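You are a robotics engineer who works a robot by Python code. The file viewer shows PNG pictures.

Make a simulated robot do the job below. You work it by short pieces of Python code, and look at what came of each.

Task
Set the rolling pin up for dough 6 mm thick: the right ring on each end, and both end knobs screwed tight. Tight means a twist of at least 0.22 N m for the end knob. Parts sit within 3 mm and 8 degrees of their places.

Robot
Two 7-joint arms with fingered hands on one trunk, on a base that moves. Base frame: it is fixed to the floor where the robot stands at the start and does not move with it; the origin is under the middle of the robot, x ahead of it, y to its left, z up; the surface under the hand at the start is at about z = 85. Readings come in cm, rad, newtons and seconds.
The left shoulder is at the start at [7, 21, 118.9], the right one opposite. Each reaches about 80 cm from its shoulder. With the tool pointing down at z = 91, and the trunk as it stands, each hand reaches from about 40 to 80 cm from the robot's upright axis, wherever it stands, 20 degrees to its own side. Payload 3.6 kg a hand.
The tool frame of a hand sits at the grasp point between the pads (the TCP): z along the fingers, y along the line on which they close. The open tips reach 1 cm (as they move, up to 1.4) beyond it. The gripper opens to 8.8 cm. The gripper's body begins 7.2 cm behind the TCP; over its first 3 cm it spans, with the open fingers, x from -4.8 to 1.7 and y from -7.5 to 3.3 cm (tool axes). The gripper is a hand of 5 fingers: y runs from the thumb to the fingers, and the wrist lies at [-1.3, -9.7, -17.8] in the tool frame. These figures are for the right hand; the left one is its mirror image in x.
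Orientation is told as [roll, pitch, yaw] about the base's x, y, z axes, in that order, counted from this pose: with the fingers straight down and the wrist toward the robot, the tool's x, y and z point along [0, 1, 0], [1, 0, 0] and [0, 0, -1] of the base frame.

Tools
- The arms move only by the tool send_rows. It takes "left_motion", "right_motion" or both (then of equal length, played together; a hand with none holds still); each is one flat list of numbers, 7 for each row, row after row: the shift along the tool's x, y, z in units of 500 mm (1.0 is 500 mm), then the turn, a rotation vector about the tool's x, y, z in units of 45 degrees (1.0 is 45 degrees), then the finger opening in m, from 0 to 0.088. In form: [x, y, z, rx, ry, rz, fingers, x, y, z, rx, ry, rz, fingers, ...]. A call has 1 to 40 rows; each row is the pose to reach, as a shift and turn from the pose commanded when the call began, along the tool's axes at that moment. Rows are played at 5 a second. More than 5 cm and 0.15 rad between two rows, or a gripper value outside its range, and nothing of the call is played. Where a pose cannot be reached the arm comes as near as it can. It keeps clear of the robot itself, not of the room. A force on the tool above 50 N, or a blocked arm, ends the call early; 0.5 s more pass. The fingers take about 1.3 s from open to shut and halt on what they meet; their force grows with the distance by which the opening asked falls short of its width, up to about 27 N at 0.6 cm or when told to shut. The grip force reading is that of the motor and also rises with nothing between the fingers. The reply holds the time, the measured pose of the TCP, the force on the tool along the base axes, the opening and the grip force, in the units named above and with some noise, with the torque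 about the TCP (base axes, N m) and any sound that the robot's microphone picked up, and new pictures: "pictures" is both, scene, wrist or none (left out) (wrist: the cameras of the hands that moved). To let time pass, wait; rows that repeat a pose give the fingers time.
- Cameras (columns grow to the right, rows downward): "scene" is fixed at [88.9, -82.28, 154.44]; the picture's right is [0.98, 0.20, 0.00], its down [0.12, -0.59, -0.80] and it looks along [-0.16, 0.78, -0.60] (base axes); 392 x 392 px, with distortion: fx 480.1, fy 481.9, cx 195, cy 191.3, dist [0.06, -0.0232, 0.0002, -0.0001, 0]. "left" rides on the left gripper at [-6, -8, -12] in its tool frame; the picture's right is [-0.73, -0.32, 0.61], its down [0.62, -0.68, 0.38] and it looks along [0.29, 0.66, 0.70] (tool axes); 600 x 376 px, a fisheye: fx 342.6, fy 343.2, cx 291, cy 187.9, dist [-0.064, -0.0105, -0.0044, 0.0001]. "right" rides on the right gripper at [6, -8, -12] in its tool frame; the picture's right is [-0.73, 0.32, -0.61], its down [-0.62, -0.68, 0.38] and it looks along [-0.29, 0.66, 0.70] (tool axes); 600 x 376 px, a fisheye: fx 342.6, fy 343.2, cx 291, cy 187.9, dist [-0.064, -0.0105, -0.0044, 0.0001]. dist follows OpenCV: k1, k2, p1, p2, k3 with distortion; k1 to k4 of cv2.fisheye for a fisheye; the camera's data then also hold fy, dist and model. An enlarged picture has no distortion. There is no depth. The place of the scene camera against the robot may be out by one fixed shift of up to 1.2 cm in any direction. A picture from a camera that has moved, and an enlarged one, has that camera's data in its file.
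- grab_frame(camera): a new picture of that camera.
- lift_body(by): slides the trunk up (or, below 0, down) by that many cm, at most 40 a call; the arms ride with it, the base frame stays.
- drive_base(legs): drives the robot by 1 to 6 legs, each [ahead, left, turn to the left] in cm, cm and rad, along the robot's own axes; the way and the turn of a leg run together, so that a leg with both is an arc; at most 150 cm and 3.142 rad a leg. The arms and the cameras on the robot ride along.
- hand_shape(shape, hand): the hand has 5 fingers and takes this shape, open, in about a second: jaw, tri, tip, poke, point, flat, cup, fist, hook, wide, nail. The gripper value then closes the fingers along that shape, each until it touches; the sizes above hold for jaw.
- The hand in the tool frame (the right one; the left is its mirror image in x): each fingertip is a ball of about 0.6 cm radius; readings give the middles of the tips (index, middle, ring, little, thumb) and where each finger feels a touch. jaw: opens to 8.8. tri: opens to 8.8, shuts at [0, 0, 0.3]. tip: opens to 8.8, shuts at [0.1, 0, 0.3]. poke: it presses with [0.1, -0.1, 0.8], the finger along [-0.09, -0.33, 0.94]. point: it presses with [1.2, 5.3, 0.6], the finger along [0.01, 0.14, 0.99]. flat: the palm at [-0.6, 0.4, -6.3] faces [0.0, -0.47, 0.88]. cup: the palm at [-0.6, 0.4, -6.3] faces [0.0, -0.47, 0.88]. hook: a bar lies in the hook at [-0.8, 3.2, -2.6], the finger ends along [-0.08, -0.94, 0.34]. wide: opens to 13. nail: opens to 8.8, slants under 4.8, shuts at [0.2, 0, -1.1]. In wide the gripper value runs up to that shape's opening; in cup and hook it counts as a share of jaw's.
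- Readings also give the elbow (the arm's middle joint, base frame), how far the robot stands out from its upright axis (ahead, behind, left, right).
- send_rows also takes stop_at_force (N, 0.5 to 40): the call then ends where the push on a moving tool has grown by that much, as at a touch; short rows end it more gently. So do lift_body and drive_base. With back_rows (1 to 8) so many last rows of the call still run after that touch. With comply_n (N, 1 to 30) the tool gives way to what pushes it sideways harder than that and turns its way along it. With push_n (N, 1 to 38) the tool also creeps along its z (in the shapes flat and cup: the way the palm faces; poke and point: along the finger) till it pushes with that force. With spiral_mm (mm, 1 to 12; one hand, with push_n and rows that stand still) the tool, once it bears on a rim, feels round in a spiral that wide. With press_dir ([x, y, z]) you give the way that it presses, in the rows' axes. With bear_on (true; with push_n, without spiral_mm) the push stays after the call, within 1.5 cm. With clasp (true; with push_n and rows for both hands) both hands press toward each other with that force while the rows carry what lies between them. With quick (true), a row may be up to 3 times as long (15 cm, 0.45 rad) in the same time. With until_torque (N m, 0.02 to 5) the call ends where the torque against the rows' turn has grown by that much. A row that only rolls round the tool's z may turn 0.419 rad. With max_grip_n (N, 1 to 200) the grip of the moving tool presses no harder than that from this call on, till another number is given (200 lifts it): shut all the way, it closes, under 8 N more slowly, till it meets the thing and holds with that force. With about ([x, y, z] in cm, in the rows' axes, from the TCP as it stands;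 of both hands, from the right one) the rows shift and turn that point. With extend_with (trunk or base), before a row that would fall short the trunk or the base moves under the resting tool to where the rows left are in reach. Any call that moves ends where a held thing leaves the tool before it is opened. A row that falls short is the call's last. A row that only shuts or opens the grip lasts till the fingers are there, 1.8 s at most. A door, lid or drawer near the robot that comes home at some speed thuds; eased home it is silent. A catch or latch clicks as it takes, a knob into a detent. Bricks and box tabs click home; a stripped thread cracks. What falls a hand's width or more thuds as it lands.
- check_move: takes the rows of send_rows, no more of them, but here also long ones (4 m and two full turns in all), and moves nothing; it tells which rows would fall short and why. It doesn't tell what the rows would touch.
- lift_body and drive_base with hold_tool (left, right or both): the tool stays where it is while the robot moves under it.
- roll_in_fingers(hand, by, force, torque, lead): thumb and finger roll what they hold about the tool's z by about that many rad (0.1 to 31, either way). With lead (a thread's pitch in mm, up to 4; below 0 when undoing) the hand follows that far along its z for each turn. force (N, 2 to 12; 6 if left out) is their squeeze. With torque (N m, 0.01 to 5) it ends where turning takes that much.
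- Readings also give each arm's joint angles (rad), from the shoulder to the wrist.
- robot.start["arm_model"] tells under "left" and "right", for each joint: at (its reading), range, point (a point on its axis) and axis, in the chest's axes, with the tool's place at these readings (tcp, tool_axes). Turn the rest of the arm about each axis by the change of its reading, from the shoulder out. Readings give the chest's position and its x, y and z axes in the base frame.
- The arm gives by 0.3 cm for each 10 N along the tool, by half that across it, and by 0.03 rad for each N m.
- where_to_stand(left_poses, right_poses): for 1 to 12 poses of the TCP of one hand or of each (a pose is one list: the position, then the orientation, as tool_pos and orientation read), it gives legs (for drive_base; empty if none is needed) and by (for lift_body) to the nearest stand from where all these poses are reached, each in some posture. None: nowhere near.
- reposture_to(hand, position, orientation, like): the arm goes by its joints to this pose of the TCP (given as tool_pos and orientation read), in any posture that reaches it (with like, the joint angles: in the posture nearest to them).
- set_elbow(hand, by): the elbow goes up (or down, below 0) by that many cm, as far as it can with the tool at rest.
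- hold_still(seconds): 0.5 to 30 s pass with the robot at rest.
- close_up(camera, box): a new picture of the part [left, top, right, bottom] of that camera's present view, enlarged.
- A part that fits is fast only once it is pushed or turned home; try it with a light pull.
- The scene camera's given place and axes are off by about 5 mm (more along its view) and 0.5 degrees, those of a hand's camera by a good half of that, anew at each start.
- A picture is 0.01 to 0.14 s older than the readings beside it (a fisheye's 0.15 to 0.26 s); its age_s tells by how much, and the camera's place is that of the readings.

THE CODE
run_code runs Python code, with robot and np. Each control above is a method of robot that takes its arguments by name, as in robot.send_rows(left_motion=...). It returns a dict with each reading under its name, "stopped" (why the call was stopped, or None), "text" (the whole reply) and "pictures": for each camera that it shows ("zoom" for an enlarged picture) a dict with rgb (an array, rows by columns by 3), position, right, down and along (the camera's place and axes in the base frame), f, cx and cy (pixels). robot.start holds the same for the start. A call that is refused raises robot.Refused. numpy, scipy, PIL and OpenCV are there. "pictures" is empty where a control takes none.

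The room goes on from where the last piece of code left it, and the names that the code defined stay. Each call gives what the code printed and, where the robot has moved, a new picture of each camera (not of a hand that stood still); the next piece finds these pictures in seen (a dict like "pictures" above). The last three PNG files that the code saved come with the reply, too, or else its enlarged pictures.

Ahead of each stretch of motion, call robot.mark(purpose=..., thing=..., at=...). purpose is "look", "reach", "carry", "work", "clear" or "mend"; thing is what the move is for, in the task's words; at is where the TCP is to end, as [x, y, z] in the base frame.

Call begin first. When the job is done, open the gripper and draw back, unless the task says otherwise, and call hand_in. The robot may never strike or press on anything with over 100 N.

Request:
begin()

```text
The code runs in /workdir/runs/start0.
time_s: 0.0
left_tool_pos: [54.31, 16.9, 116.75]
left_orientation: [-0.001, 0.001, 0.0]
left_contact_force: [0.1, 0.7, 0.5]
left_wrist_torque: [-0.03, 0.0, 0.0]
left_opening: 8.77
left_grip_force: 0.0
left_shape: jaw
left_fingertips: [[-0.5, 4.89, 0.21], [0.86, 5.01, 0.3], [2.27, 4.99, 0.01], [3.66, 4.75, -1.52], [0.03, -5.08, 0.06]]
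left_joint angles: [2.014, 0.824, -1.628, 1.854, 1.379, -1.412, 1.049]
left_elbow: [28.01, 41.62, 128.77]
right_tool_pos: [51.83, -27.9, 116.75]
right_orientation: [0.003, 0.001, 0.002]
right_contact_force: [-0.5, 1.0, 1.2]
right_wrist_torque: [-0.01, -0.01, -0.02]
right_opening: 8.78
right_grip_force: 0.0
right_shape: jaw
right_fingertips: [[0.52, 4.94, 0.18], [-0.84, 4.97, 0.28], [-2.37, 5.0, -0.07], [-3.64, 4.71, -1.7], [-0.07, -4.92, 0.05]]
right_joint angles: [-0.351, 2.271, 0.511, 1.923, 1.758, -0.904, 0.792]
right_elbow: [16.59, -43.85, 137.52]
trunk travel left (down, up): [-72.5, 21.5]
robot x, y, heading: [0.13, 0.06, 0.005]
stands out: [60.7, 26.7, 48.1, 51.5]
chest position: [0.22, 0.06, 118.97]
chest axes: [[1.0, 0.0, -0.0026], [0.0, 1.0, 0.0003], [0.0026, -0.0003, 1.0]]
at 0 s; pictures: scene, right, left
```

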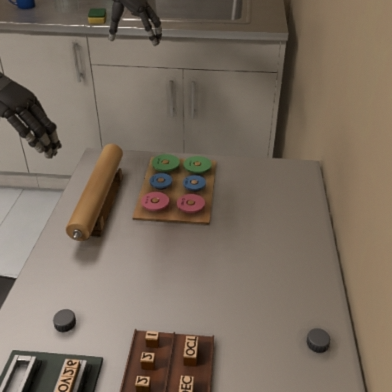

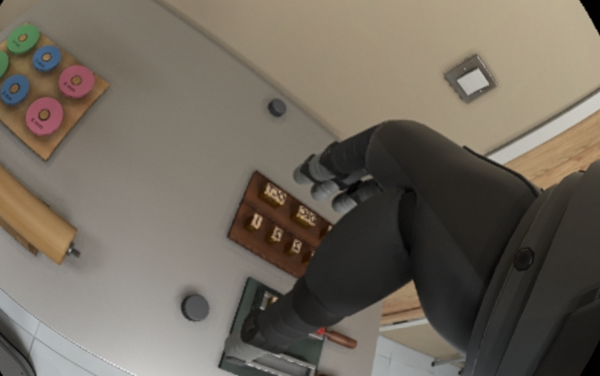

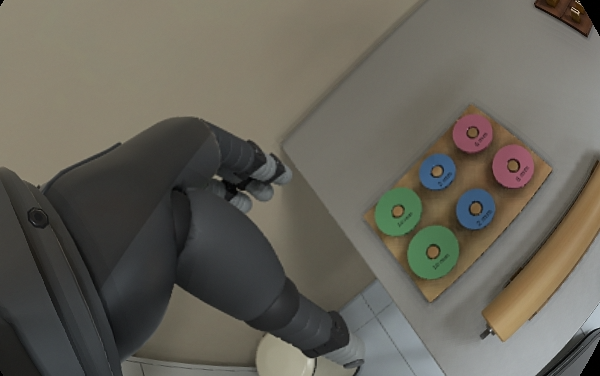

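```python
import numpy as np, cv2
from PIL import Image
print(robot.start.keys())
for k,v in robot.start['pictures'].items():
    print(k,{a:b for a,b in v.items() if a!='rgb'})
print(robot.start['arm_model'])
def save(p,name): Image.fromarray(p['rgb']).save(name)
z1=robot.close_up(camera='scene',box=[50,130,230,260]); print(z1.keys()); print({a:b for a,b in z1['pictures']['zoom'].items() if a!='rgb'}, z1['pictures']['zoom']['rgb'].shape)
z2=robot.close_up(camera='left',box=[350,90,570,310])
z3=robot.close_up(camera='right',box=[0,150,240,340])
```

```text
dict_keys(['stopped', 'text', 'time_s', 'left_tool_pos', 'left_orientation', 'left_contact_force', 'left_wrist_torque', 'left_opening', 'left_grip_force', 'left_shape', 'left_fingertips', 'left_joint angles', 'left_elbow', 'right_tool_pos', 'right_orientation', 'right_contact_force', 'right_wrist_torque', 'right_opening', 'right_grip_force', 'right_shape', 'right_fingertips', 'right_joint angles', 'right_elbow', 'trunk travel left (down, up)', 'robot x, y, heading', 'stands out', 'chest position', 'chest axes', 'pictures', 'arm_model'])
scene {'position': array([ 88.9 , -82.28, 154.44]), 'right': array([0.9793, 0.2024, 0.    ]), 'down': array([ 0.1222, -0.5913, -0.7971]), 'along': array([-0.1613,  0.7806, -0.6038]), 'f': 480.1, 'cx': 195.0, 'cy': 191.3, 'fy': 481.9, 'dist': array([ 0.06  , -0.0232,  0.0002, -0.0001,  0.    ]), 'model': 'radial', 'age_s': 0.061}
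right {'position': array([ 43.96, -21.77, 128.7 ]), 'right': array([ 0.3253, -0.7268,  0.605 ]), 'down': array([-0.6812, -0.6238, -0.3831]), 'along': array([ 0.6558, -0.2876, -0.698 ]), 'f': 342.6, 'cx': 291.0, 'cy': 187.9, 'fy': 343.2, 'dist': array([-0.064 , -0.0105, -0.0044,  0.0001]), 'model': 'fisheye', 'age_s': 0.167}
left {'position': array([ 46.3 ,  10.85, 128.7 ]), 'right': array([-0.3243, -0.7251, -0.6075]), 'down': array([-0.6818,  0.6243, -0.3812]), 'along': array([ 0.6557,  0.2906, -0.6969]), 'f': 342.6, 'cx': 291.0, 'cy': 187.9, 'fy': 343.2, 'dist': array([-0.064 , -0.0105, -0.0044,  0.0001]), 'model': 'fisheye', 'age_s': 0.18}
{'left': {'at': [2.01463, 0.82414, -1.62804, 1.85441, 1.37829, -1.41267, 1.04964], 'range': [[-1.15192, 2.96706], [-0.40143, 2.56563], [-2.56563, 2.56563], [0.03491, 2.51327], [-2.86234, 2.86234], [-1.41372, 1.41372], [-3.00197, 3.00197]], 'point': [[6.69, 14.27, 0.03], [6.69, 21.06, 0.03], [12.33, 27.82, 2.72], [27.48, 41.61, 9.79], [34.29, 35.13, 12.43], [43.93, 18.17, 15.84], [47.26, 18.17, 11.46]], 'axis': [[0.0, -1.0, 0.0003], [-0.4318, 0.0002, 0.902], [-0.6126, -0.734, -0.2931], [0.3932, 0.0386, -0.9186], [-0.4868, 0.8563, -0.1724], [-0.6904, -0.4981, -0.5247], [-0.6052, 0.0001, 0.7961]], 'slides': [False, False, False, False, False, False, False], 'tcp': [53.69, 16.9, -1.9], 'tool_axes': [[-0.0001, 1.0, -0.0002], [1.0, 0.0001, 0.0042], [0.0042, -0.0002, -1.0]]}, 'right': {'at': [-0.35099, 2.27137, 0.51225, 1.92405, 1.75685, -0.90426, 0.79308], 'range': [[-1.15192, 2.96706], [-0.40143, 2.56563], [-2.56563, 2.56563], [0.03491, 2.51327], [-2.86234, 2.86234], [-1.41372, 1.41372], [-3.00197, 3.00197]], 'point': [[6.69, -14.2, 0.04], [6.69, -21.0, 0.04], [8.72, -28.03, 5.62], [16.2, -43.52, 18.79], [25.33, -40.07, 19.02], [41.42, -28.96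, 15.88], [44.75, -28.96, 11.5]], 'axis': [[0.0, -1.0, 0.0003], [-0.9399, 0.0001, 0.3414], [0.2201, -0.7643, 0.6061], [-0.2332, 0.5621, 0.7935], [0.8126, 0.5609, -0.1586], [0.5681, -0.7013, 0.4307], [0.6048, 0.0008, -0.7964]], 'slides': [False, False, False, False, False, False, False], 'tcp': [51.17, -27.69, -1.86], 'tool_axes': [[-0.0009, 1.0, 0.0003], [1.0, 0.0009, 0.0038], [0.0038, 0.0003, -1.0]]}}
dict_keys(['stopped', 'text', '2.19 times; it has an f, cx and cy of its own', 'pictures'])
{'position': array([ 88.9 , -82.28, 154.44]), 'right': array([0.9793, 0.2024, 0.    ]), 'down': array([ 0.1222, -0.5913, -0.7971]), 'along': array([-0.1613,  0.7806, -0.6038]), 'f': 1050.4, 'cx': 315.4, 'cy': 187.8, 'age_s': 0.061} (392, 392, 3)
at 0 s; pictures: 002_zoom.png, 003_zoom.png, 004_zoom.png
```

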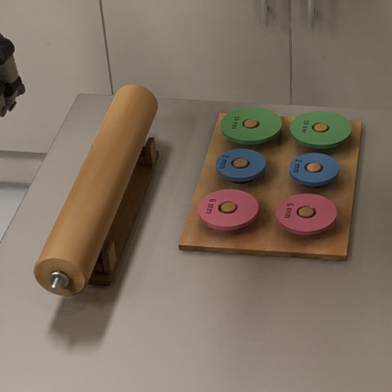

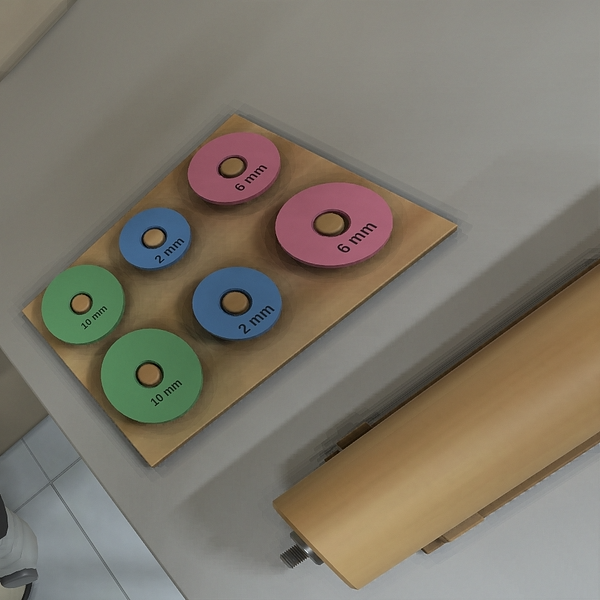

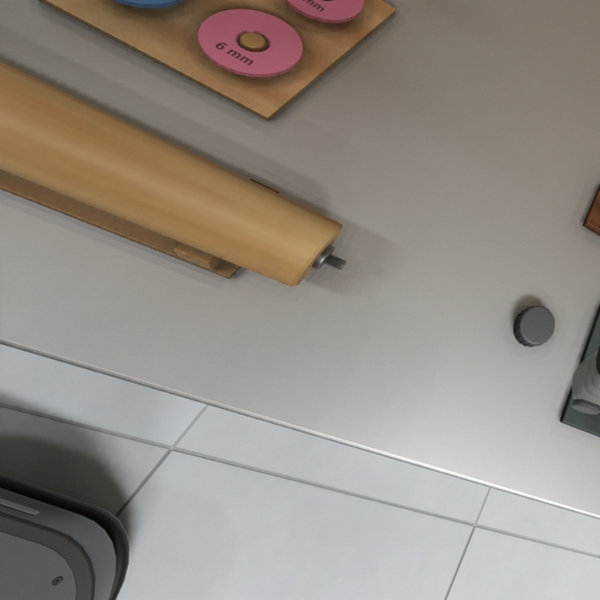

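```python
def ray(p,u,v):
    f=p['f']; fy=p.get('fy',f)
    x=(u-p['cx'])/f; y=(v-p['cy'])/fy
    m=p.get('model')
    if m=='radial':
        x,y=cv2.undistortPoints(np.array([[[u,v]]],float),np.array([[f,0,p['cx']],[0,fy,p['cy']],[0,0,1]]),np.array(p['dist']))[0,0]
        d=np.array([x,y,1.])
    elif m=='fisheye':
        td=np.hypot(x,y); k=p['dist']; t=td
        for i in range(30):
            g=t*(1+k[0]*t**2+k[1]*t**4+k[2]*t**6+k[3]*t**8)-td
            t-=g/(1+3*k[0]*t**2+5*k[1]*t**4+7*k[2]*t**6+9*k[3]*t**8)
        d=np.array([np.sin(t)*x/max(td,1e-9),np.sin(t)*y/max(td,1e-9),np.cos(t)])
    else: d=np.array([x,y,1.])
    w=d[0]*np.array(p['right'])+d[1]*np.array(p['down'])+d[2]*np.array(p['along'])
    return np.array(p['position'],float), w/np.linalg.norm(w)
def proj(p,P):
    P=np.atleast_2d(np.array(P,float))-np.array(p['position'])
    c=np.stack([P@np.array(p['right']),P@np.array(p['down']),P@np.array(p['along'])],1)
    f=p['f']; fy=p.get('fy',f); m=p.get('model')
    if m=='fisheye':
        r=np.hypot(c[:,0],c[:,1]); t=np.arctan2(r,c[:,2]); k=p['dist']
        td=t*(1+k[0]*t**2+k[1]*t**4+k[2]*t**6+k[3]*t**8)
        x=c[:,0]/r*td; y=c[:,1]/r*td
    else:
        x=c[:,0]/c[:,2]; y=c[:,1]/c[:,2]
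        if m=='radial':
            k=p['dist']; r2=x*x+y*y; s=1+k[0]*r2+k[1]*r2*r2+k[4]*r2**3
            x,y=x*s+2*k[2]*x*y+k[3]*(r2+2*x*x), y*s+k[2]*(r2+2*y*y)+2*k[3]*x*y
    return np.stack([x*f+p['cx'],y*fy+p['cy']],1)
def onz(p,u,v,z):
    o,d=ray(p,u,v); return o+d*(z-o[2])/d[2]
def tri(*obs):
    A=np.zeros((3,3));b=np.zeros(3);R=[ray(*o) for o in obs]
    for o,d in R:
        M=np.eye(3)-np.outer(d,d);A+=M;b+=M@o
    P=np.linalg.solve(A,b)
    return P,[round(float(np.linalg.norm(np.cross(P-o,d))),2) for o,d in R]
def zoom(cam,box):
    return robot.close_up(camera=cam,box=[int(round(b)) for b in box])['pictures']['zoom']
def zat(cam,p,P,half):
    u,v=proj(p,P)[0]; H,W=p['rgb'].shape[:2]
    l=min(max(u-half,0),W-2*half); t=min(max(v-half,0),H-2*half)
    return zoom(cam,[l,t,l+2*half,t+2*half])
np.set_printoptions(precision=2,suppress=True)
S0=robot.start['pictures']
Z1=z1['pictures']['zoom'];Z2=z2['pictures']['zoom'];Z3=z3['pictures']['zoom']
print('pink near',tri((Z1,228,207),(Z2,329,223),(Z3,252,40)))
print('pink far',tri((Z1,305,211),(Z2,232,167)))
print('green near',tri((Z1,251,123),(Z2,149,374)))
print('stud R tip',tri((Z1,56,286),(Z3,345,265)))
print('board corner',tri((Z1,179,247),(Z2,457,228),(Z3,268,117)))
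print('knob1',tri((S0['scene'],64,318),(Z3,537,326)))
print('knob2',tri((S0['scene'],318,338),(S0['right'],277,107)))
A=zoom('scene',[50,200,116,266]);B=zoom('scene',[32,288,98,354]);C=zoom('left',[460,280,540,360])
```

```text
pink near (array([62.75, -1.  , 87.57]), [0.18, 0.22, 0.05])
pink far (array([70.62, -0.04, 87.52]), [0.22, 0.22])
green near (array([61.07, 14.5 , 87.53]), [0.32, 0.32])
stud R tip (array([ 51.76, -18.44,  90.24]), [0.1, 0.1])
board corner (array([58.88, -5.77, 85.54]), [0.13, 0.3, 0.18])
knob1 (array([ 56.08, -34.52,  86.73]), [0.11, 0.11])
knob2 (array([ 99.02, -29.04,  85.65]), [0.01, 0.01])
at 0 s; pictures: 005_zoom.png, 006_zoom.png, 007_zoom.png
```

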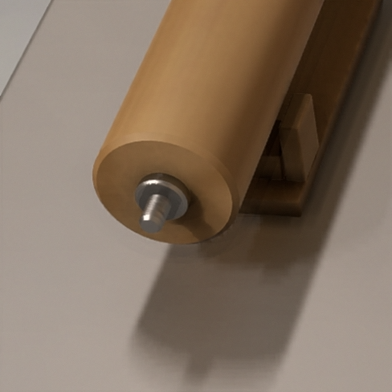

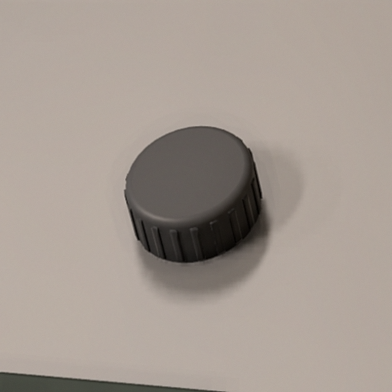

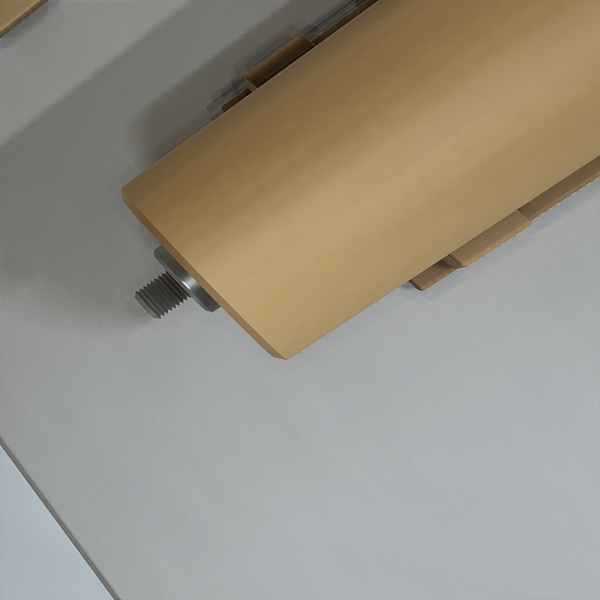

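```python
D=zoom('scene',[285,307,351,373]);E=zoom('right',[247,77,307,137]);F=zoom('right',[165,277,225,337])
```

```text
at 0 s; pictures: 008_zoom.png, 009_zoom.png, 010_zoom.png
```

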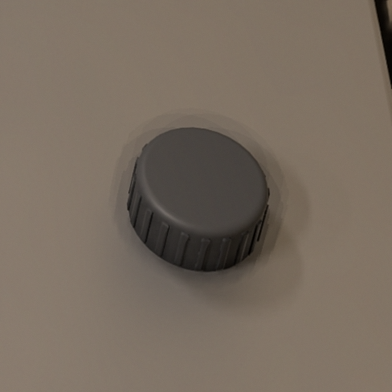

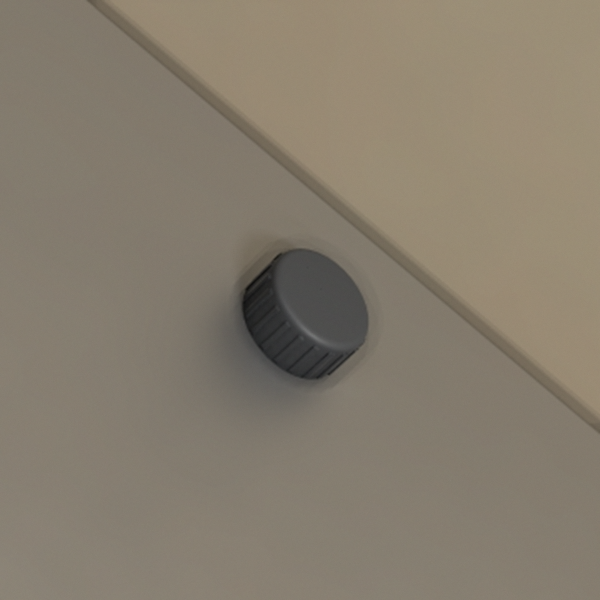

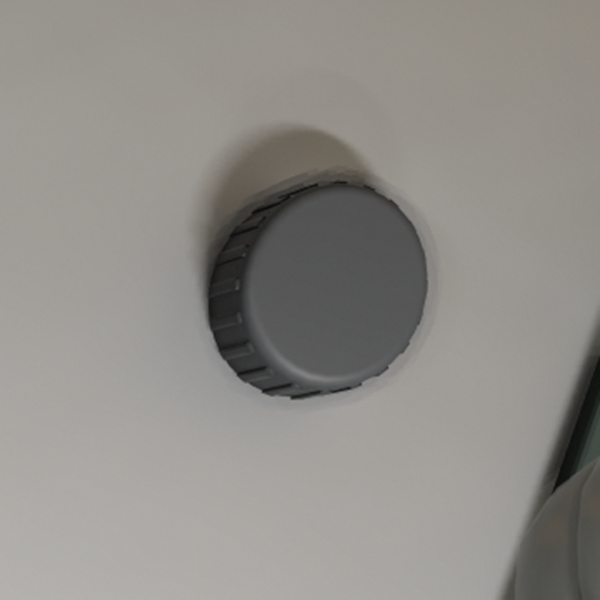

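```python
G=zoom('scene',[135,170,215,250]);H=zoom('left',[440,105,550,215]);I=zoom('right',[170,130,410,370])
```

```text
at 0 s; pictures: 011_zoom.png, 012_zoom.png, 013_zoom.png
```

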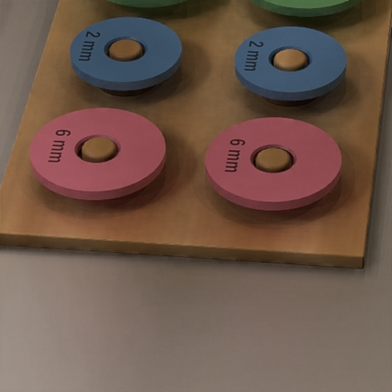

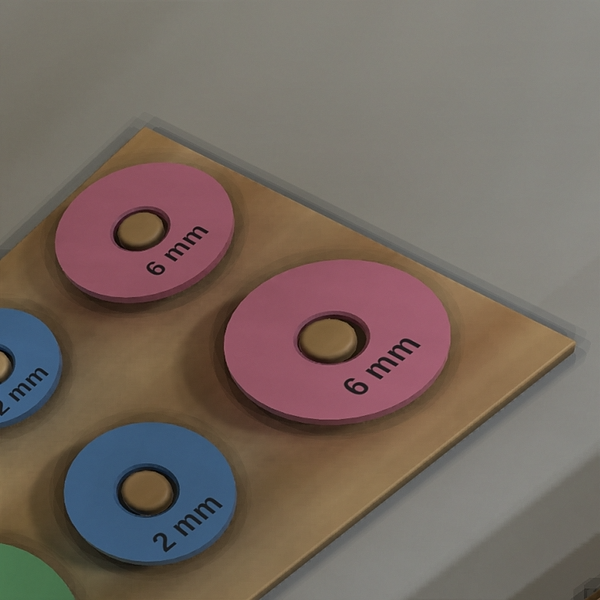

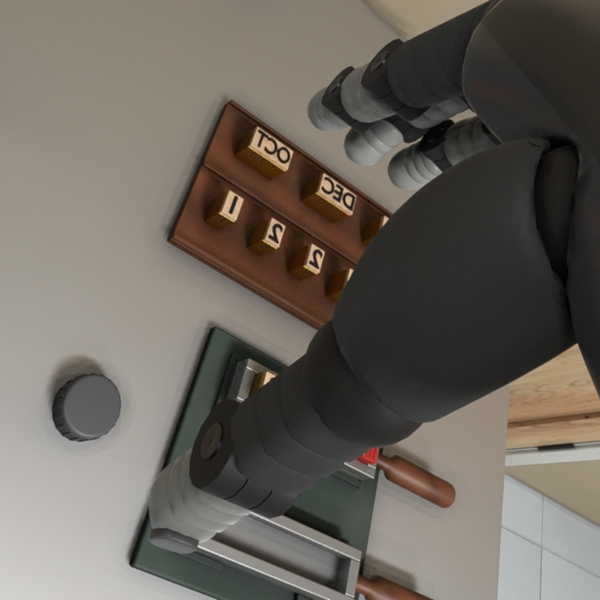

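```python
J=zoom('right',[45,220,105,280]); K=zoom('scene',[85,135,135,185]); L=zoom('right',[14,86,104,146])
print('knob1 top',tri((B,189,173),(F,336,285)))
print('knob2 top',tri((D,204,180),(E,321,300)))
def width(p,a,b,P):
    o,d1=ray(p,*a);o,d2=ray(p,*b); return np.linalg.norm(np.array(P)-o)*np.arccos(d1@d2)
print('knob1 dia',width(B,(127,207),(261,180),[56,-34.5,86.5]))
print('knob2 dia',width(D,(128,185),(269,215),[99,-29,86.5]))
print('pin dia',width(A,(94,178),(238,205),[52,-16.5,90.2]))
print('hub dia',width(A,(135,195),(188,203),[52,-17,90.2]), 'stud',width(A,(140,220),(163,224),[52,-18,90.2]))
print('ring dia',width(G,(30,148),(166,152),[62.7,-1,87.5]),'hole',width(G,(75,149),(120,151),[62.7,-1,87.5]),'peg',width(G,(81,149),(116,151),[62.7,-1,87.5]))
print('L stud tip', onz(C,146,304,90.2),'L hub face',onz(C,183,281,90.2),'corners',onz(C,122,192,90.2),onz(C,284,359,90.2))
```

```text
knob1 top (array([ 56.09, -34.46,  86.93]), [0.14, 0.14])
knob2 top (array([ 99.15, -29.28,  86.22]), [0.01, 0.01])
knob1 dia 3.791855146721556
knob2 dia 3.874973439023274
pin dia 4.782389491293693
hub dia 1.7409401387147974 stud 0.7522754318584779
ring dia 6.225775465103925 hole 2.06161940814873 peg 1.6046827310015512
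L stud tip [47.67 14.37 90.2 ] L hub face [47.76 13.2  90.2 ] corners [50.16 13.   90.2 ] [45.45 12.42 90.2 ]
at 0 s; pictures: 014_zoom.png, 015_zoom.png, 016_zoom.png
```

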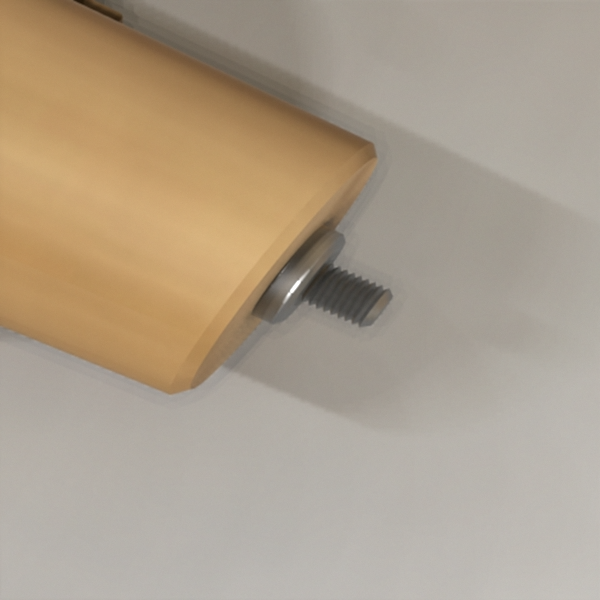

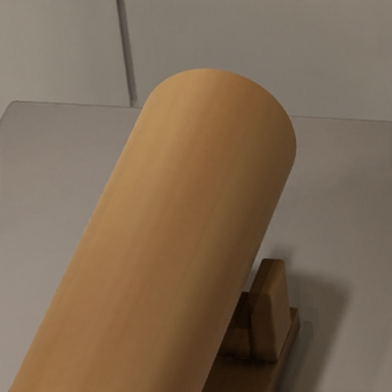

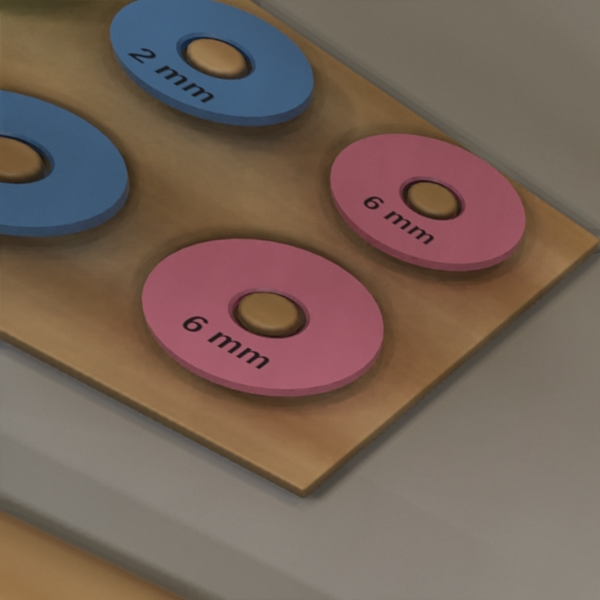

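```python
for uv in [(0,345),(300,428),(600,517)]: print('near edge (right cam)',onz(Z3,*uv,85))
for uv in [(82,150),(0,306),(322,160),(365,391)]: print('scene table',onz(S0['scene'],*uv,85))
for uv in [(283,147),(445,375),(420,5)]: print('left cam table',onz(S0['left'],*uv,85))
for uv in [(170,5),(335,135),(381,316),(370,375)]: print('right cam table',onz(S0['right'],*uv,85))
for z in (10,20,30):
    print(z,[onz(Z3,*uv,z) for uv in [(0,477),(100,510),(128,550),(122,599)]])
print(robot.where_to_stand(right_poses=[[99.1,-29.3,86.2,0,0,0]]))
print(robot.where_to_stand(right_poses=[[99.1,-29.3,86.2,0,0,0],[99.1,-29.3,92,0,0,0],[70.6,0,87.5,0,0,0.6]])['text'])
M=zoom('scene',[0,170,110,330]); N=zoom('left',[220,230,480,376]); O=zoom('right',[330,226,480,376])
```

```text
near edge (right cam) [40.55 -7.82 85.  ]
near edge (right cam) [ 42.62 -23.45  85.  ]
near edge (right cam) [ 45.61 -49.23  85.  ]
scene table [36.87 19.29 85.  ]
scene table [ 42.78 -33.1   85.  ]
scene table [100.06  27.39  85.  ]
scene table [106.1  -36.69  85.  ]
left cam table [97.42 26.82 85.  ]
left cam table [46.1  21.14 85.  ]
left cam table [103.36 -16.19  85.  ]
right cam table [102.87   4.49  85.  ]
right cam table [106.89 -44.03  85.  ]
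right cam table [ 74.21 -70.    85.  ]
right cam table [ 61.22 -71.31  85.  ]
10 [array([22.27,  1.88, 10.  ]), array([ 22.47, -10.98,  10.  ]), array([ 19.64, -17.92,  10.  ]), array([ 15.04, -21.95,  10.  ])]
20 [array([24.1 , -0.12, 20.  ]), array([ 24.28, -11.89,  20.  ]), array([ 21.69, -18.25,  20.  ]), array([ 17.48, -21.93,  20.  ])]
30 [array([25.93, -2.11, 30.  ]), array([ 26.09, -12.8 ,  30.  ]), array([ 23.74, -18.57,  30.  ]), array([ 19.91, -21.92,  30.  ])]
{'stopped': None, 'text': 'legs: [[37.5, -15.0, 0.0]]\nby: 0.0', 'legs': [[37.5, -15.0, 0.0]], 'by': 0.0, 'pictures': {}}
legs: [[37.5, -15.0, 0.0]]
by: 0.0
at 0 s; pictures: scene, 019_zoom.png, 020_zoom.png, 021_zoom.png
```

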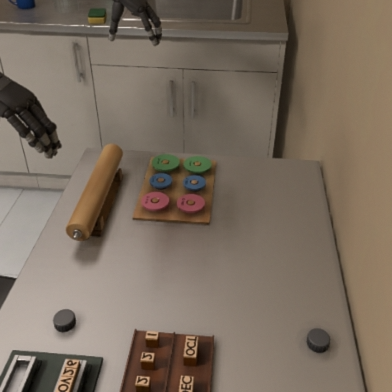

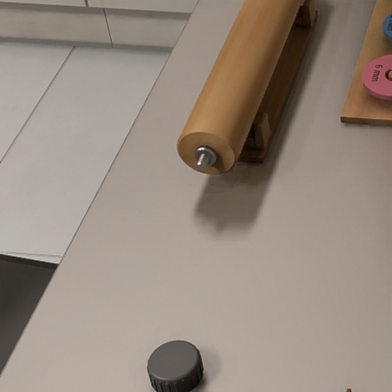

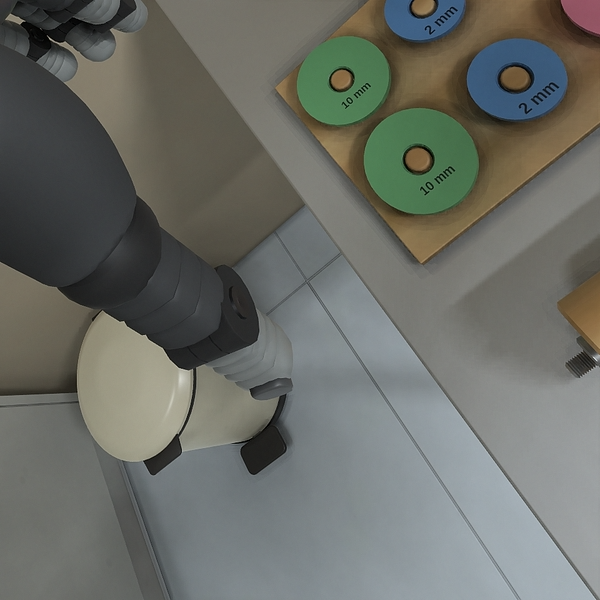

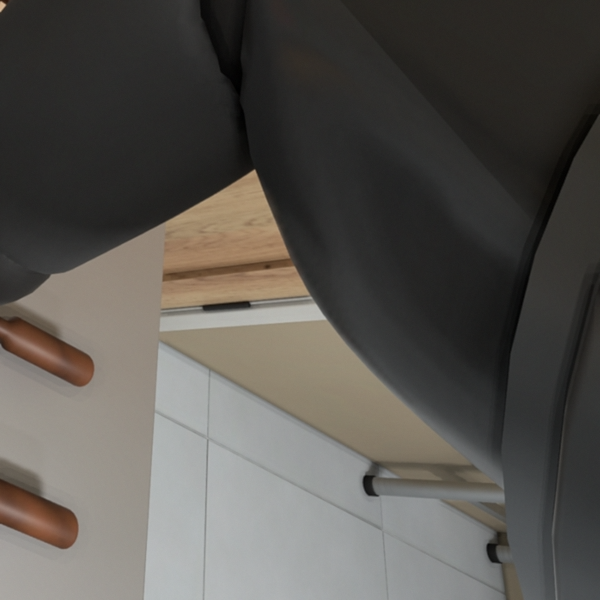

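```python
from scipy.spatial.transform import Rotation as Rot
from scipy.optimize import least_squares
AM=robot.start['arm_model']
R0=np.array([[0,1,0],[1,0,0],[0,0,-1.]]).T
def ori2R(o): return Rot.from_euler('xyz',o).as_matrix()@R0
def R2ori(R): return Rot.from_matrix(R@R0.T).as_euler('xyz')
def rod(a,t):
    K=np.array([[0,-a[2],a[1]],[a[2],0,-a[0]],[-a[1],a[0],0]]); return np.eye(3)+np.sin(t)*K+(1-np.cos(t))*K@K
MD={}
for h in AM:
    m=AM[h]; ax=np.array(m['axis']); ax/=np.linalg.norm(ax,axis=1)[:,None]
    MD[h]=dict(at=np.array(m['at']),rng=np.array(m['range']),pt=np.array(m['point']),ax=ax,tcp=np.array(m['tcp']),R=Rot.from_matrix(np.array(m['tool_axes']).T).as_matrix())
def fk(h,q,full=False):
    m=MD[h];R=np.eye(3);t=np.zeros(3);pts=[];axs=[]
    for i in range(7):
        pts.append(R@m['pt'][i]+t);axs.append(R@m['ax'][i])
        Ri=rod(m['ax'][i],q[i]-m['at'][i]); t=t+R@(m['pt'][i]-Ri@m['pt'][i]); R=R@Ri
    p=R@m['tcp']+t
    return (p,R@m['R'],np.array(pts),np.array(axs)) if full else (p,R@m['R'])
def ik(h,p,R,q0,base=(0.2,0.06,0.),cz=118.97,iters=80,center=0.1):
    Rb=rod([0,0,1],base[2]); p=Rb.T@(np.array(p)-np.array([base[0],base[1],cz])); R=Rb.T@R
    m=MD[h];q=np.array(q0,float);lo,hi=m['rng'].T;mid=(lo+hi)/2;hw=(hi-lo)/2
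    for it in range(iters):
        pp,RR,pts,axs=fk(h,q,True)
        e=np.r_[(p-pp)/20,Rot.from_matrix(R@RR.T).as_rotvec()]
        Jm=np.vstack([np.cross(axs,pp-pts).T/20,axs.T])
        Jp=Jm.T@np.linalg.inv(Jm@Jm.T+1e-3*np.eye(6))
        g=-((q-mid)/hw)**5/hw
        dq=Jp@e+(center*4 if it<iters-10 else 0)*(np.eye(7)-Jp@Jm)@g
        n=np.abs(dq).max()
        if n>0.3:dq*=0.3/n
        q=np.clip(q+dq,lo,hi)
    pp,RR,pts,axs=fk(h,q,True)
    err=np.linalg.norm(p-pp)+20*np.linalg.norm(Rot.from_matrix(R@RR.T).as_rotvec())
    W=lambda v:Rb@v+np.array([base[0],base[1],cz])
    return dict(q=q,err=round(err,2),marg=round(float(np.minimum(q-lo,hi-q).min()),2),elbow=W(pts[3]),wrist=W(pts[5]))
qL=MD['left']['at'];qR=MD['right']['at']
# far knob: least base advance
for cz in (119,110,104):
  for hd in (0,0.12,0.5,0.9):
    for bx in range(10,40,1):
        by=-29.3+(21*np.cos(hd)-6.7*np.sin(hd))
        r=min((ik('right',[99.1,-29.3,86.2],ori2R([0,0,yw]),qR,(bx,by,hd),cz,40) for yw in (0,)),key=lambda r:r['err'])
        if r['err']<0.2: print(cz,hd,bx,round(by,1),r); break
print('R stud tip',tri((A,151,222),(J,379,308)),'hub face',tri((A,161,202),(J,310,283)))
```

```text
119 0.5 27 -14.1 {'q': array([-1.15,  2.26,  0.28,  1.44,  1.02, -0.39,  1.61]), 'err': np.float64(0.19), 'marg': 0.0, 'elbow': array([ 71.15, -40.31, 124.72]), 'wrist': array([ 89.45, -30.54, 104.07])}
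119 0.9 12 -21.5 {'q': array([ 0.71,  1.04, -0.36,  0.61,  0.81, -0.85,  0.33]), 'err': np.float64(0.0), 'marg': 0.56, 'elbow': array([ 60.88, -35.32, 108.37]), 'wrist': array([ 89.42, -30.56, 103.98])}
110 0 38 -8.3 {'q': array([-1.15,  2.51,  0.74,  1.64,  1.18, -0.65,  1.29]), 'err': np.float64(0.0), 'marg': 0.0, 'elbow': array([ 69.22, -45.81, 118.68]), 'wrist': array([ 89.41, -30.56, 103.98])}
110 0.12 33 -9.3 {'q': array([-1.14,  2.47,  0.66,  1.5 ,  1.3 , -0.6 ,  1.18]), 'err': np.float64(0.0), 'marg': 0.01, 'elbow': array([ 67.86, -44.07, 118.44]), 'wrist': array([ 89.42, -30.56, 103.98])}
110 0.5 20 -14.1 {'q': array([-1.13,  2.3 ,  0.43,  1.11,  1.76, -0.5 ,  0.79]), 'err': np.float64(0.0), 'marg': 0.02, 'elbow': array([ 64.44, -38.87, 116.76]), 'wrist': array([ 89.42, -30.56, 103.98])}
110 0.9 12 -21.5 {'q': array([-1.09,  2.  ,  0.28,  0.82,  2.03, -0.55,  0.5 ]), 'err': np.float64(0.0), 'marg': 0.06, 'elbow': array([ 62.43, -36.02, 113.89]), 'wrist': array([ 89.42, -30.56, 103.98])}
104 0 34 -8.3 {'q': array([-1.13,  2.55,  0.84,  1.44,  1.46, -0.72,  0.97]), 'err': np.float64(0.0), 'marg': 0.01, 'elbow': array([ 65.64, -44.55, 113.74]), 'wrist': array([ 89.42, -30.56, 103.98])}
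104 0.12 29 -9.3 {'q': array([-1.14,  2.51,  0.77,  1.29,  1.58, -0.69,  0.85]), 'err': np.float64(0.0), 'marg': 0.02, 'elbow': array([ 64.39, -42.63, 113.16]), 'wrist': array([ 89.42, -30.56, 103.98])}
104 0.5 17 -14.1 {'q': array([-1.15,  2.34,  0.56,  0.89,  1.95, -0.67,  0.51]), 'err': np.float64(0.01), 'marg': 0.0, 'elbow': array([ 61.84, -37.43, 110.96]), 'wrist': array([ 89.42, -30.56, 103.99])}
104 0.9 10 -21.5 {'q': array([-1.12,  2.05,  0.41,  0.6 ,  2.14, -0.73,  0.3 ]), 'err': np.float64(0.0), 'marg': 0.03, 'elbow': array([ 60.71, -34.29, 108.28]), 'wrist': array([ 89.42, -30.56, 103.98])}
R stud tip (array([ 51.68, -18.39,  89.99]), [0.02, 0.02]) hub face (array([ 51.52, -17.23,  89.81]), [0.03, 0.03])
at 0 s; pictures: none, as the robot has not moved
```

```python
rng=np.random.default_rng(0)
def ikm(h,p,R,base=(0.2,0.06,0.),cz=118.97,n=8,normal=True):
    m=MD[h];lo,hi=m['rng'].T;out=[]
    for i in range(n):
        q0=lo+(hi-lo)*rng.uniform(0.15,0.85,7)
        if normal: q0[0]=rng.uniform(0.2,1.8); q0[1]=rng.uniform(0.3,1.1)
        r=ik(h,p,R,q0,base,cz,45)
        if r['err']<0.2 and not any(np.abs(r['q']-o['q']).max()<0.5 for o in out): out.append(r)
    return sorted(out,key=lambda r:-r['marg'])
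def show(tag,rs):
    print(tag)
    for r in rs[:3]: print('   ',r['q'],r['marg'],'elbow',r['elbow'])
def frame(x=None,y=None,z=None):
    n=lambda v:np.array(v,float)/np.linalg.norm(v)
    if y is None: x=n(x); z=n(np.array(z)-x*(x@np.array(z))); y=np.cross(z,x)
    elif x is None: z=n(z); y=n(np.array(y)-z*(z@np.array(y))); x=np.cross(y,z)
    return np.stack([x,y,z],1)
import time;t0=time.time()
show('L1',ikm('left',[49.64,-2,88],ori2R([0,0,0.123])))
for ps in (-90,-60,-30):
    zz=[np.cos(np.radians(ps)),np.sin(np.radians(ps)),0]
    show(f'L2 {ps}',ikm('left',[55,-12,102],frame(x=[0,0,-1],z=zz)))
for ps in (-60,-30,0,30):
    zz=[np.cos(np.radians(ps)),np.sin(np.radians(ps)),0]
    show(f'L3 {ps}',ikm('left',[55,-12,102],frame(x=[0,0,1],z=zz)))
for yw in (0.4,0.8,1.2):
    show(f'R work {yw}',ikm('right',[55,-12,118],ori2R([0,0,yw])))
show('ring far',ikm('right',[70.6,0,87.7],ori2R([0,0,0.75])))
show('knob1',ikm('right',[56.1,-34.5,86.2],ori2R([0,0,0.5])))
print(time.time()-t0)
```

```text
L1
    [ 1.77  0.08 -2.23  1.77 -2.19  1.13 -1.04] 0.28 elbow [ 37.37  21.21 123.53]
L2 -90
    [ 0.65  0.29 -0.92  1.63  0.68 -0.23  1.58] 0.69 elbow [26.53 27.77 96.2 ]
    [ 1.09  0.44 -1.53  1.63  2.27  0.31  0.44] 0.59 elbow [ 32.66  31.68 105.8 ]
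    [ 0.5   0.15 -0.68  1.63 -2.19  0.4  -2.05] 0.55 elbow [23.52 23.81 93.19]
L2 -60
    [ 0.31 -0.04 -0.73  1.77 -0.57 -0.6   2.24] 0.36 elbow [18.24 17.87 90.53]
    [ 0.74  0.25 -1.24  1.77  2.51  0.92 -0.25] 0.35 elbow [28.07 25.95 97.14]
    [ 1.31  0.25 -1.88  1.77 -0.45 -1.23 -2.82] 0.18 elbow [ 36.05  26.14 110.37]
L2 -30
    [ 0.34 -0.26 -0.89  1.56  1.89  1.12 -0.44] 0.14 elbow [18.31 11.14 92.17]
    [ 0.32 -0.27 -0.87  1.56 -1.26 -1.1   2.69] 0.13 elbow [17.94 10.85 92.12]
L3 -60
    [ 1.19  0.36 -1.47  1.26 -0.19  0.8  -0.2 ] 0.62 elbow [ 34.65  29.16 108.3 ]
    [ 0.89  0.25 -0.93  1.26 -0.86  0.96  0.17] 0.45 elbow [ 31.56  26.31 101.26]
L3 -30
    [ 0.98  0.44 -1.33  1.71  0.43 -0.05 -0.95] 0.8 elbow [ 31.47  31.51 103.58]
    [ 1.02  0.44 -1.38  1.71 -0.25 -0.05 -0.25] 0.8 elbow [ 31.86  31.68 104.33]
    [ 0.57  0.21 -0.78  1.71 -1.87  0.48  0.94] 0.61 elbow [25.2  25.56 94.61]
L3 0
    [ 0.75  0.21 -1.2   1.81 -0.45 -0.73 -0.41] 0.62 elbow [28.52 25.01 97.39]
    [ 0.36 -0.04 -0.77  1.81 -0.19 -0.57 -1.19] 0.36 elbow [19.67 17.73 91.16]
L3 30
    [ 0.33 -0.33 -0.85  1.57 -1.11 -0.89 -0.61] 0.07 elbow [17.94  9.08 92.87]
R work 0.4
    [ 2.09  0.74 -1.74  1.73 -1.53  1.16 -2.5 ] 0.25 elbow [ 28.45 -39.41 130.99]
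    [ 1.98  0.74 -1.59  1.73  1.54 -1.25  0.64] 0.16 elbow [ 29.4  -39.57 128.79]
R work 0.8
    [ 2.03  0.76 -1.69  1.62  1.87 -1.11  0.08] 0.31 elbow [ 28.77 -39.88 129.57]
R work 1.2
    [ 2.13  0.69 -1.9   1.44 -0.83  1.11  2.59] 0.31 elbow [ 28.99 -38.21 131.75]
    [ 1.99  0.71 -1.67  1.44  2.15 -1.2  -0.48] 0.22 elbow [ 30.01 -38.71 128.97]
ring far
knob1
    [ 0.66  1.02 -0.75  1.48  1.31 -0.9  -0.27] 0.51 elbow [ 19.6  -45.97 106.33]
    [ 1.78 -0.06  2.39  1.48  1.96  1.05  0.98] 0.17 elbow [ 37.41 -21.06 123.26]
4.1443870067596436
at 0 s; pictures: none, as the robot has not moved
```

```python
for P in ([47,-24,104],[47,-22,102],[48,-24,106]):
    r=ik('right',P,ori2R([0,0,0.75]),[1.3,0.9,-1.2,1.9,1.6,-1.1,0.1]); print(P,r)
    for s in np.linspace(0,1,6):
        p,R=fk('right',qR+(r['q']-qR)*s); print('    ',p+[0.2,0,119],R2ori(R))
def rows_for(p0,R0_,wps):
    out=[]
    for p,R,g in wps:
        out+=list(R0_.T@(np.array(p)-p0)/50)+list(Rot.from_matrix(R0_.T@R).as_rotvec()/(np.pi/4))+[g]
    return [float(v) for v in out]
st=robot.start
pL=np.array(st['left_tool_pos']);RL=ori2R(st['left_orientation'])
print(robot.check_move(left_motion=rows_for(pL,RL,[([49.6,-2,100],ori2R([0,0,0.123]),0.088),([49.6,-2,87.5],ori2R([0,0,0.123]),0.088),([49.6,-2,100],ori2R([0,0,0.123]),0.088),([55,-12,104],frame(x=[0,0,-1],z=[0.17,-0.98,0]),0.088),([55,-12,108],ori2R([0,0,-0.9])@Rot.from_rotvec([0.9,0,0]).as_matrix(),0.088),([55,-12,104],frame(x=[0,0,1],z=[0.9,-0.4,0]),0.088)]))['text'])
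```

```text
[47, -24, 104] {'q': array([ 1.55,  1.3 , -1.46,  2.07,  1.6 , -1.01,  0.03]), 'err': np.float64(0.0), 'marg': 0.4, 'elbow': array([ 17.98, -49.68, 119.17]), 'wrist': array([ 40.77, -31.52, 121.78])}
     [ 51.37 -27.69 117.14] [ 0. -0.  0.]
     [ 47.63 -38.5  116.72] [ 0.02 -0.03 -0.11]
     [ 44.83 -42.03 112.33] [ 0.1  -0.02 -0.08]
     [ 44.86 -38.72 107.43] [ 0.17 -0.02  0.1 ]
     [ 46.25 -31.39 104.68] [ 0.15 -0.03  0.4 ]
     [ 47.   -24.06 104.03] [0.   0.   0.75]
[47, -22, 102] {'q': array([ 1.49,  1.25, -1.46,  2.09,  1.51, -0.97,  0.11]), 'err': np.float64(0.0), 'marg': 0.42, 'elbow': array([ 19.15, -49.2 , 118.44]), 'wrist': array([ 40.77, -29.52, 119.78])}
     [ 51.37 -27.69 117.14] [ 0. -0.  0.]
     [ 47.76 -38.47 116.14] [ 0.02 -0.03 -0.11]
     [ 45.12 -41.69 111.21] [ 0.11 -0.02 -0.09]
     [ 45.24 -37.86 105.94] [ 0.18 -0.01  0.09]
     [ 46.53 -29.91 102.95] [ 0.15 -0.03  0.4 ]
     [ 47.   -22.06 102.03] [0.   0.   0.75]
[48, -24, 106] {'q': array([ 1.66,  1.27, -1.52,  2.02,  1.65, -1.04,  0.01]), 'err': np.float64(0.0), 'marg': 0.38, 'elbow': array([ 18.81, -49.32, 120.28]), 'wrist': array([ 41.77, -31.52, 123.78])}
     [ 51.37 -27.69 117.14] [ 0. -0.  0.]
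     [ 47.56 -38.91 117.16] [ 0.03 -0.04 -0.13]
     [ 44.88 -42.4  112.89] [ 0.13 -0.03 -0.1 ]
     [ 45.32 -38.73 108.26] [ 0.21 -0.03  0.09]
     [ 47.06 -31.14 106.07] [ 0.17 -0.05  0.4 ]
     [ 48.   -24.06 106.03] [0.   0.   0.75]
left hand would fall short: row 5, 6 (row 5: joint 3, 7 at its end (1 is at the shoulder); short by 2.2 cm and 1.257 rad; another posture of the arm reaches the last pose; with extend_with the robot looks for a place from which the rows are in reach)
left fingertips at the last pose, as now bent (base frame): [[53.1, -16.6, 103.5], [53.1, -16.7, 104.9], [52.8, -16.6, 106.3], [51.5, -15.8, 107.6], [57.0, -7.5, 104.0]]
at 0 s; pictures: scene
```

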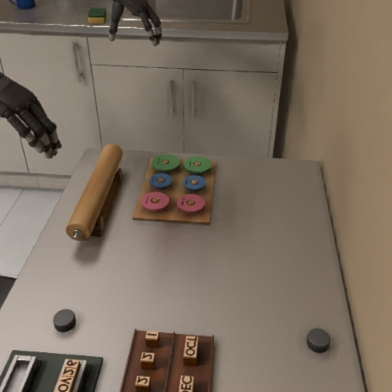

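```python
def brief(r,hs=('left','right')):
    print('t',r.get('time_s'),'stopped',r.get('stopped'))
    for h in hs:
        if h+'_tool_pos' in r:
            print(' ',h,'pos',r[h+'_tool_pos'],'ori',r[h+'_orientation'],'F',r[h+'_contact_force'],'T',r[h+'_wrist_torque'],'open',r[h+'_opening'],'grip',r[h+'_grip_force'],'\n     q',r[h+'_joint angles'],'elbow',r[h+'_elbow'])
robot.mark(purpose='look',thing='room for the base under the table, for the far end knob',at=[47,-24,104])
r=robot.reposture_to(hand='right',position=[47,-24,104],orientation=[0,0,0.75],like=[1.55,1.3,-1.46,2.07,1.6,-1.01,0.03])
print(r['text'])
```

```text
time_s: 3.9
left_tool_pos: [54.32, 16.87, 116.73]
left_orientation: [-0.001, 0.001, 0.0]
left_contact_force: [0.2, -0.2, 0.4]
left_wrist_torque: [-0.01, 0.01, 0.0]
left_opening: 8.77
left_grip_force: 0.0
left_shape: jaw
left_fingertips: [[-0.5, 4.89, 0.21], [0.86, 5.01, 0.3], [2.27, 4.99, 0.01], [3.66, 4.75, -1.52], [0.03, -5.08, 0.06]]
left_joint angles: [2.011, 0.826, -1.635, 1.859, 1.374, -1.405, 1.054]
left_elbow: [27.59, 41.64, 128.71]
right_tool_pos: [47.05, -24.01, 103.91]
right_orientation: [0.001, 0.0, 0.748]
right_contact_force: [0.6, -0.4, 0.0]
right_wrist_torque: [0.0, -0.01, 0.02]
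right_opening: 8.77
right_grip_force: 0.1
right_shape: jaw
right_fingertips: [[0.52, 4.94, 0.18], [-0.84, 4.97, 0.28], [-2.37, 5.0, -0.07], [-3.64, 4.71, -1.7], [-0.07, -4.92, 0.05]]
right_joint angles: [1.415, 1.3, -1.307, 2.087, 1.564, -1.042, 0.042]
right_elbow: [17.81, -49.74, 118.46]
trunk travel left (down, up): [-72.5, 21.5]
robot x, y, heading: [0.13, 0.06, 0.005]
stands out: [60.7, 26.7, 48.1, 56.8]
chest position: [0.4, -0.11, 119.35]
chest axes: [[1.0, 0.0, -0.0025], [0.0, 1.0, 0.0005], [0.0025, -0.0005, 1.0]]
at 4 s; pictures: scene, right
```

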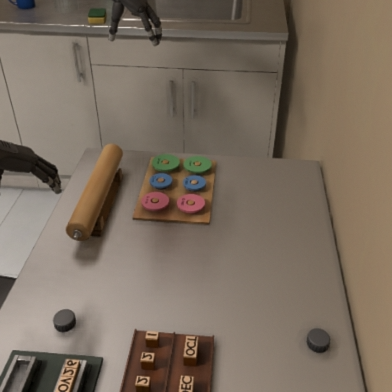

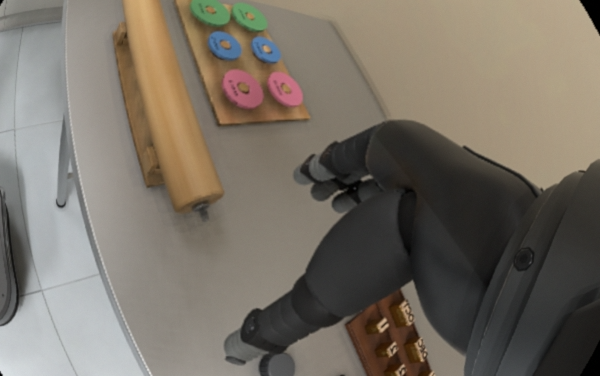

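```python
S1=dict(seen)
A1=zoom('right',[0,60,280,340]); B1=zoom('right',[210,45,310,145]); C1=zoom('right',[160,165,240,245])
print('leg foot',onz(S1['right'],60,205,0))
print('floor seen to',[onz(S1['right'],*uv,0) for uv in [(78,200),(98,275),(130,375)]])
```

```text
leg foot [42.9  16.57  0.  ]
floor seen to [array([50.33, 17.75,  0.  ]), array([52.86, -9.18,  0.  ]), array([ 52.97, -44.45,   0.  ])]
at 4 s; pictures: 027_zoom.png, 028_zoom.png, 029_zoom.png
```

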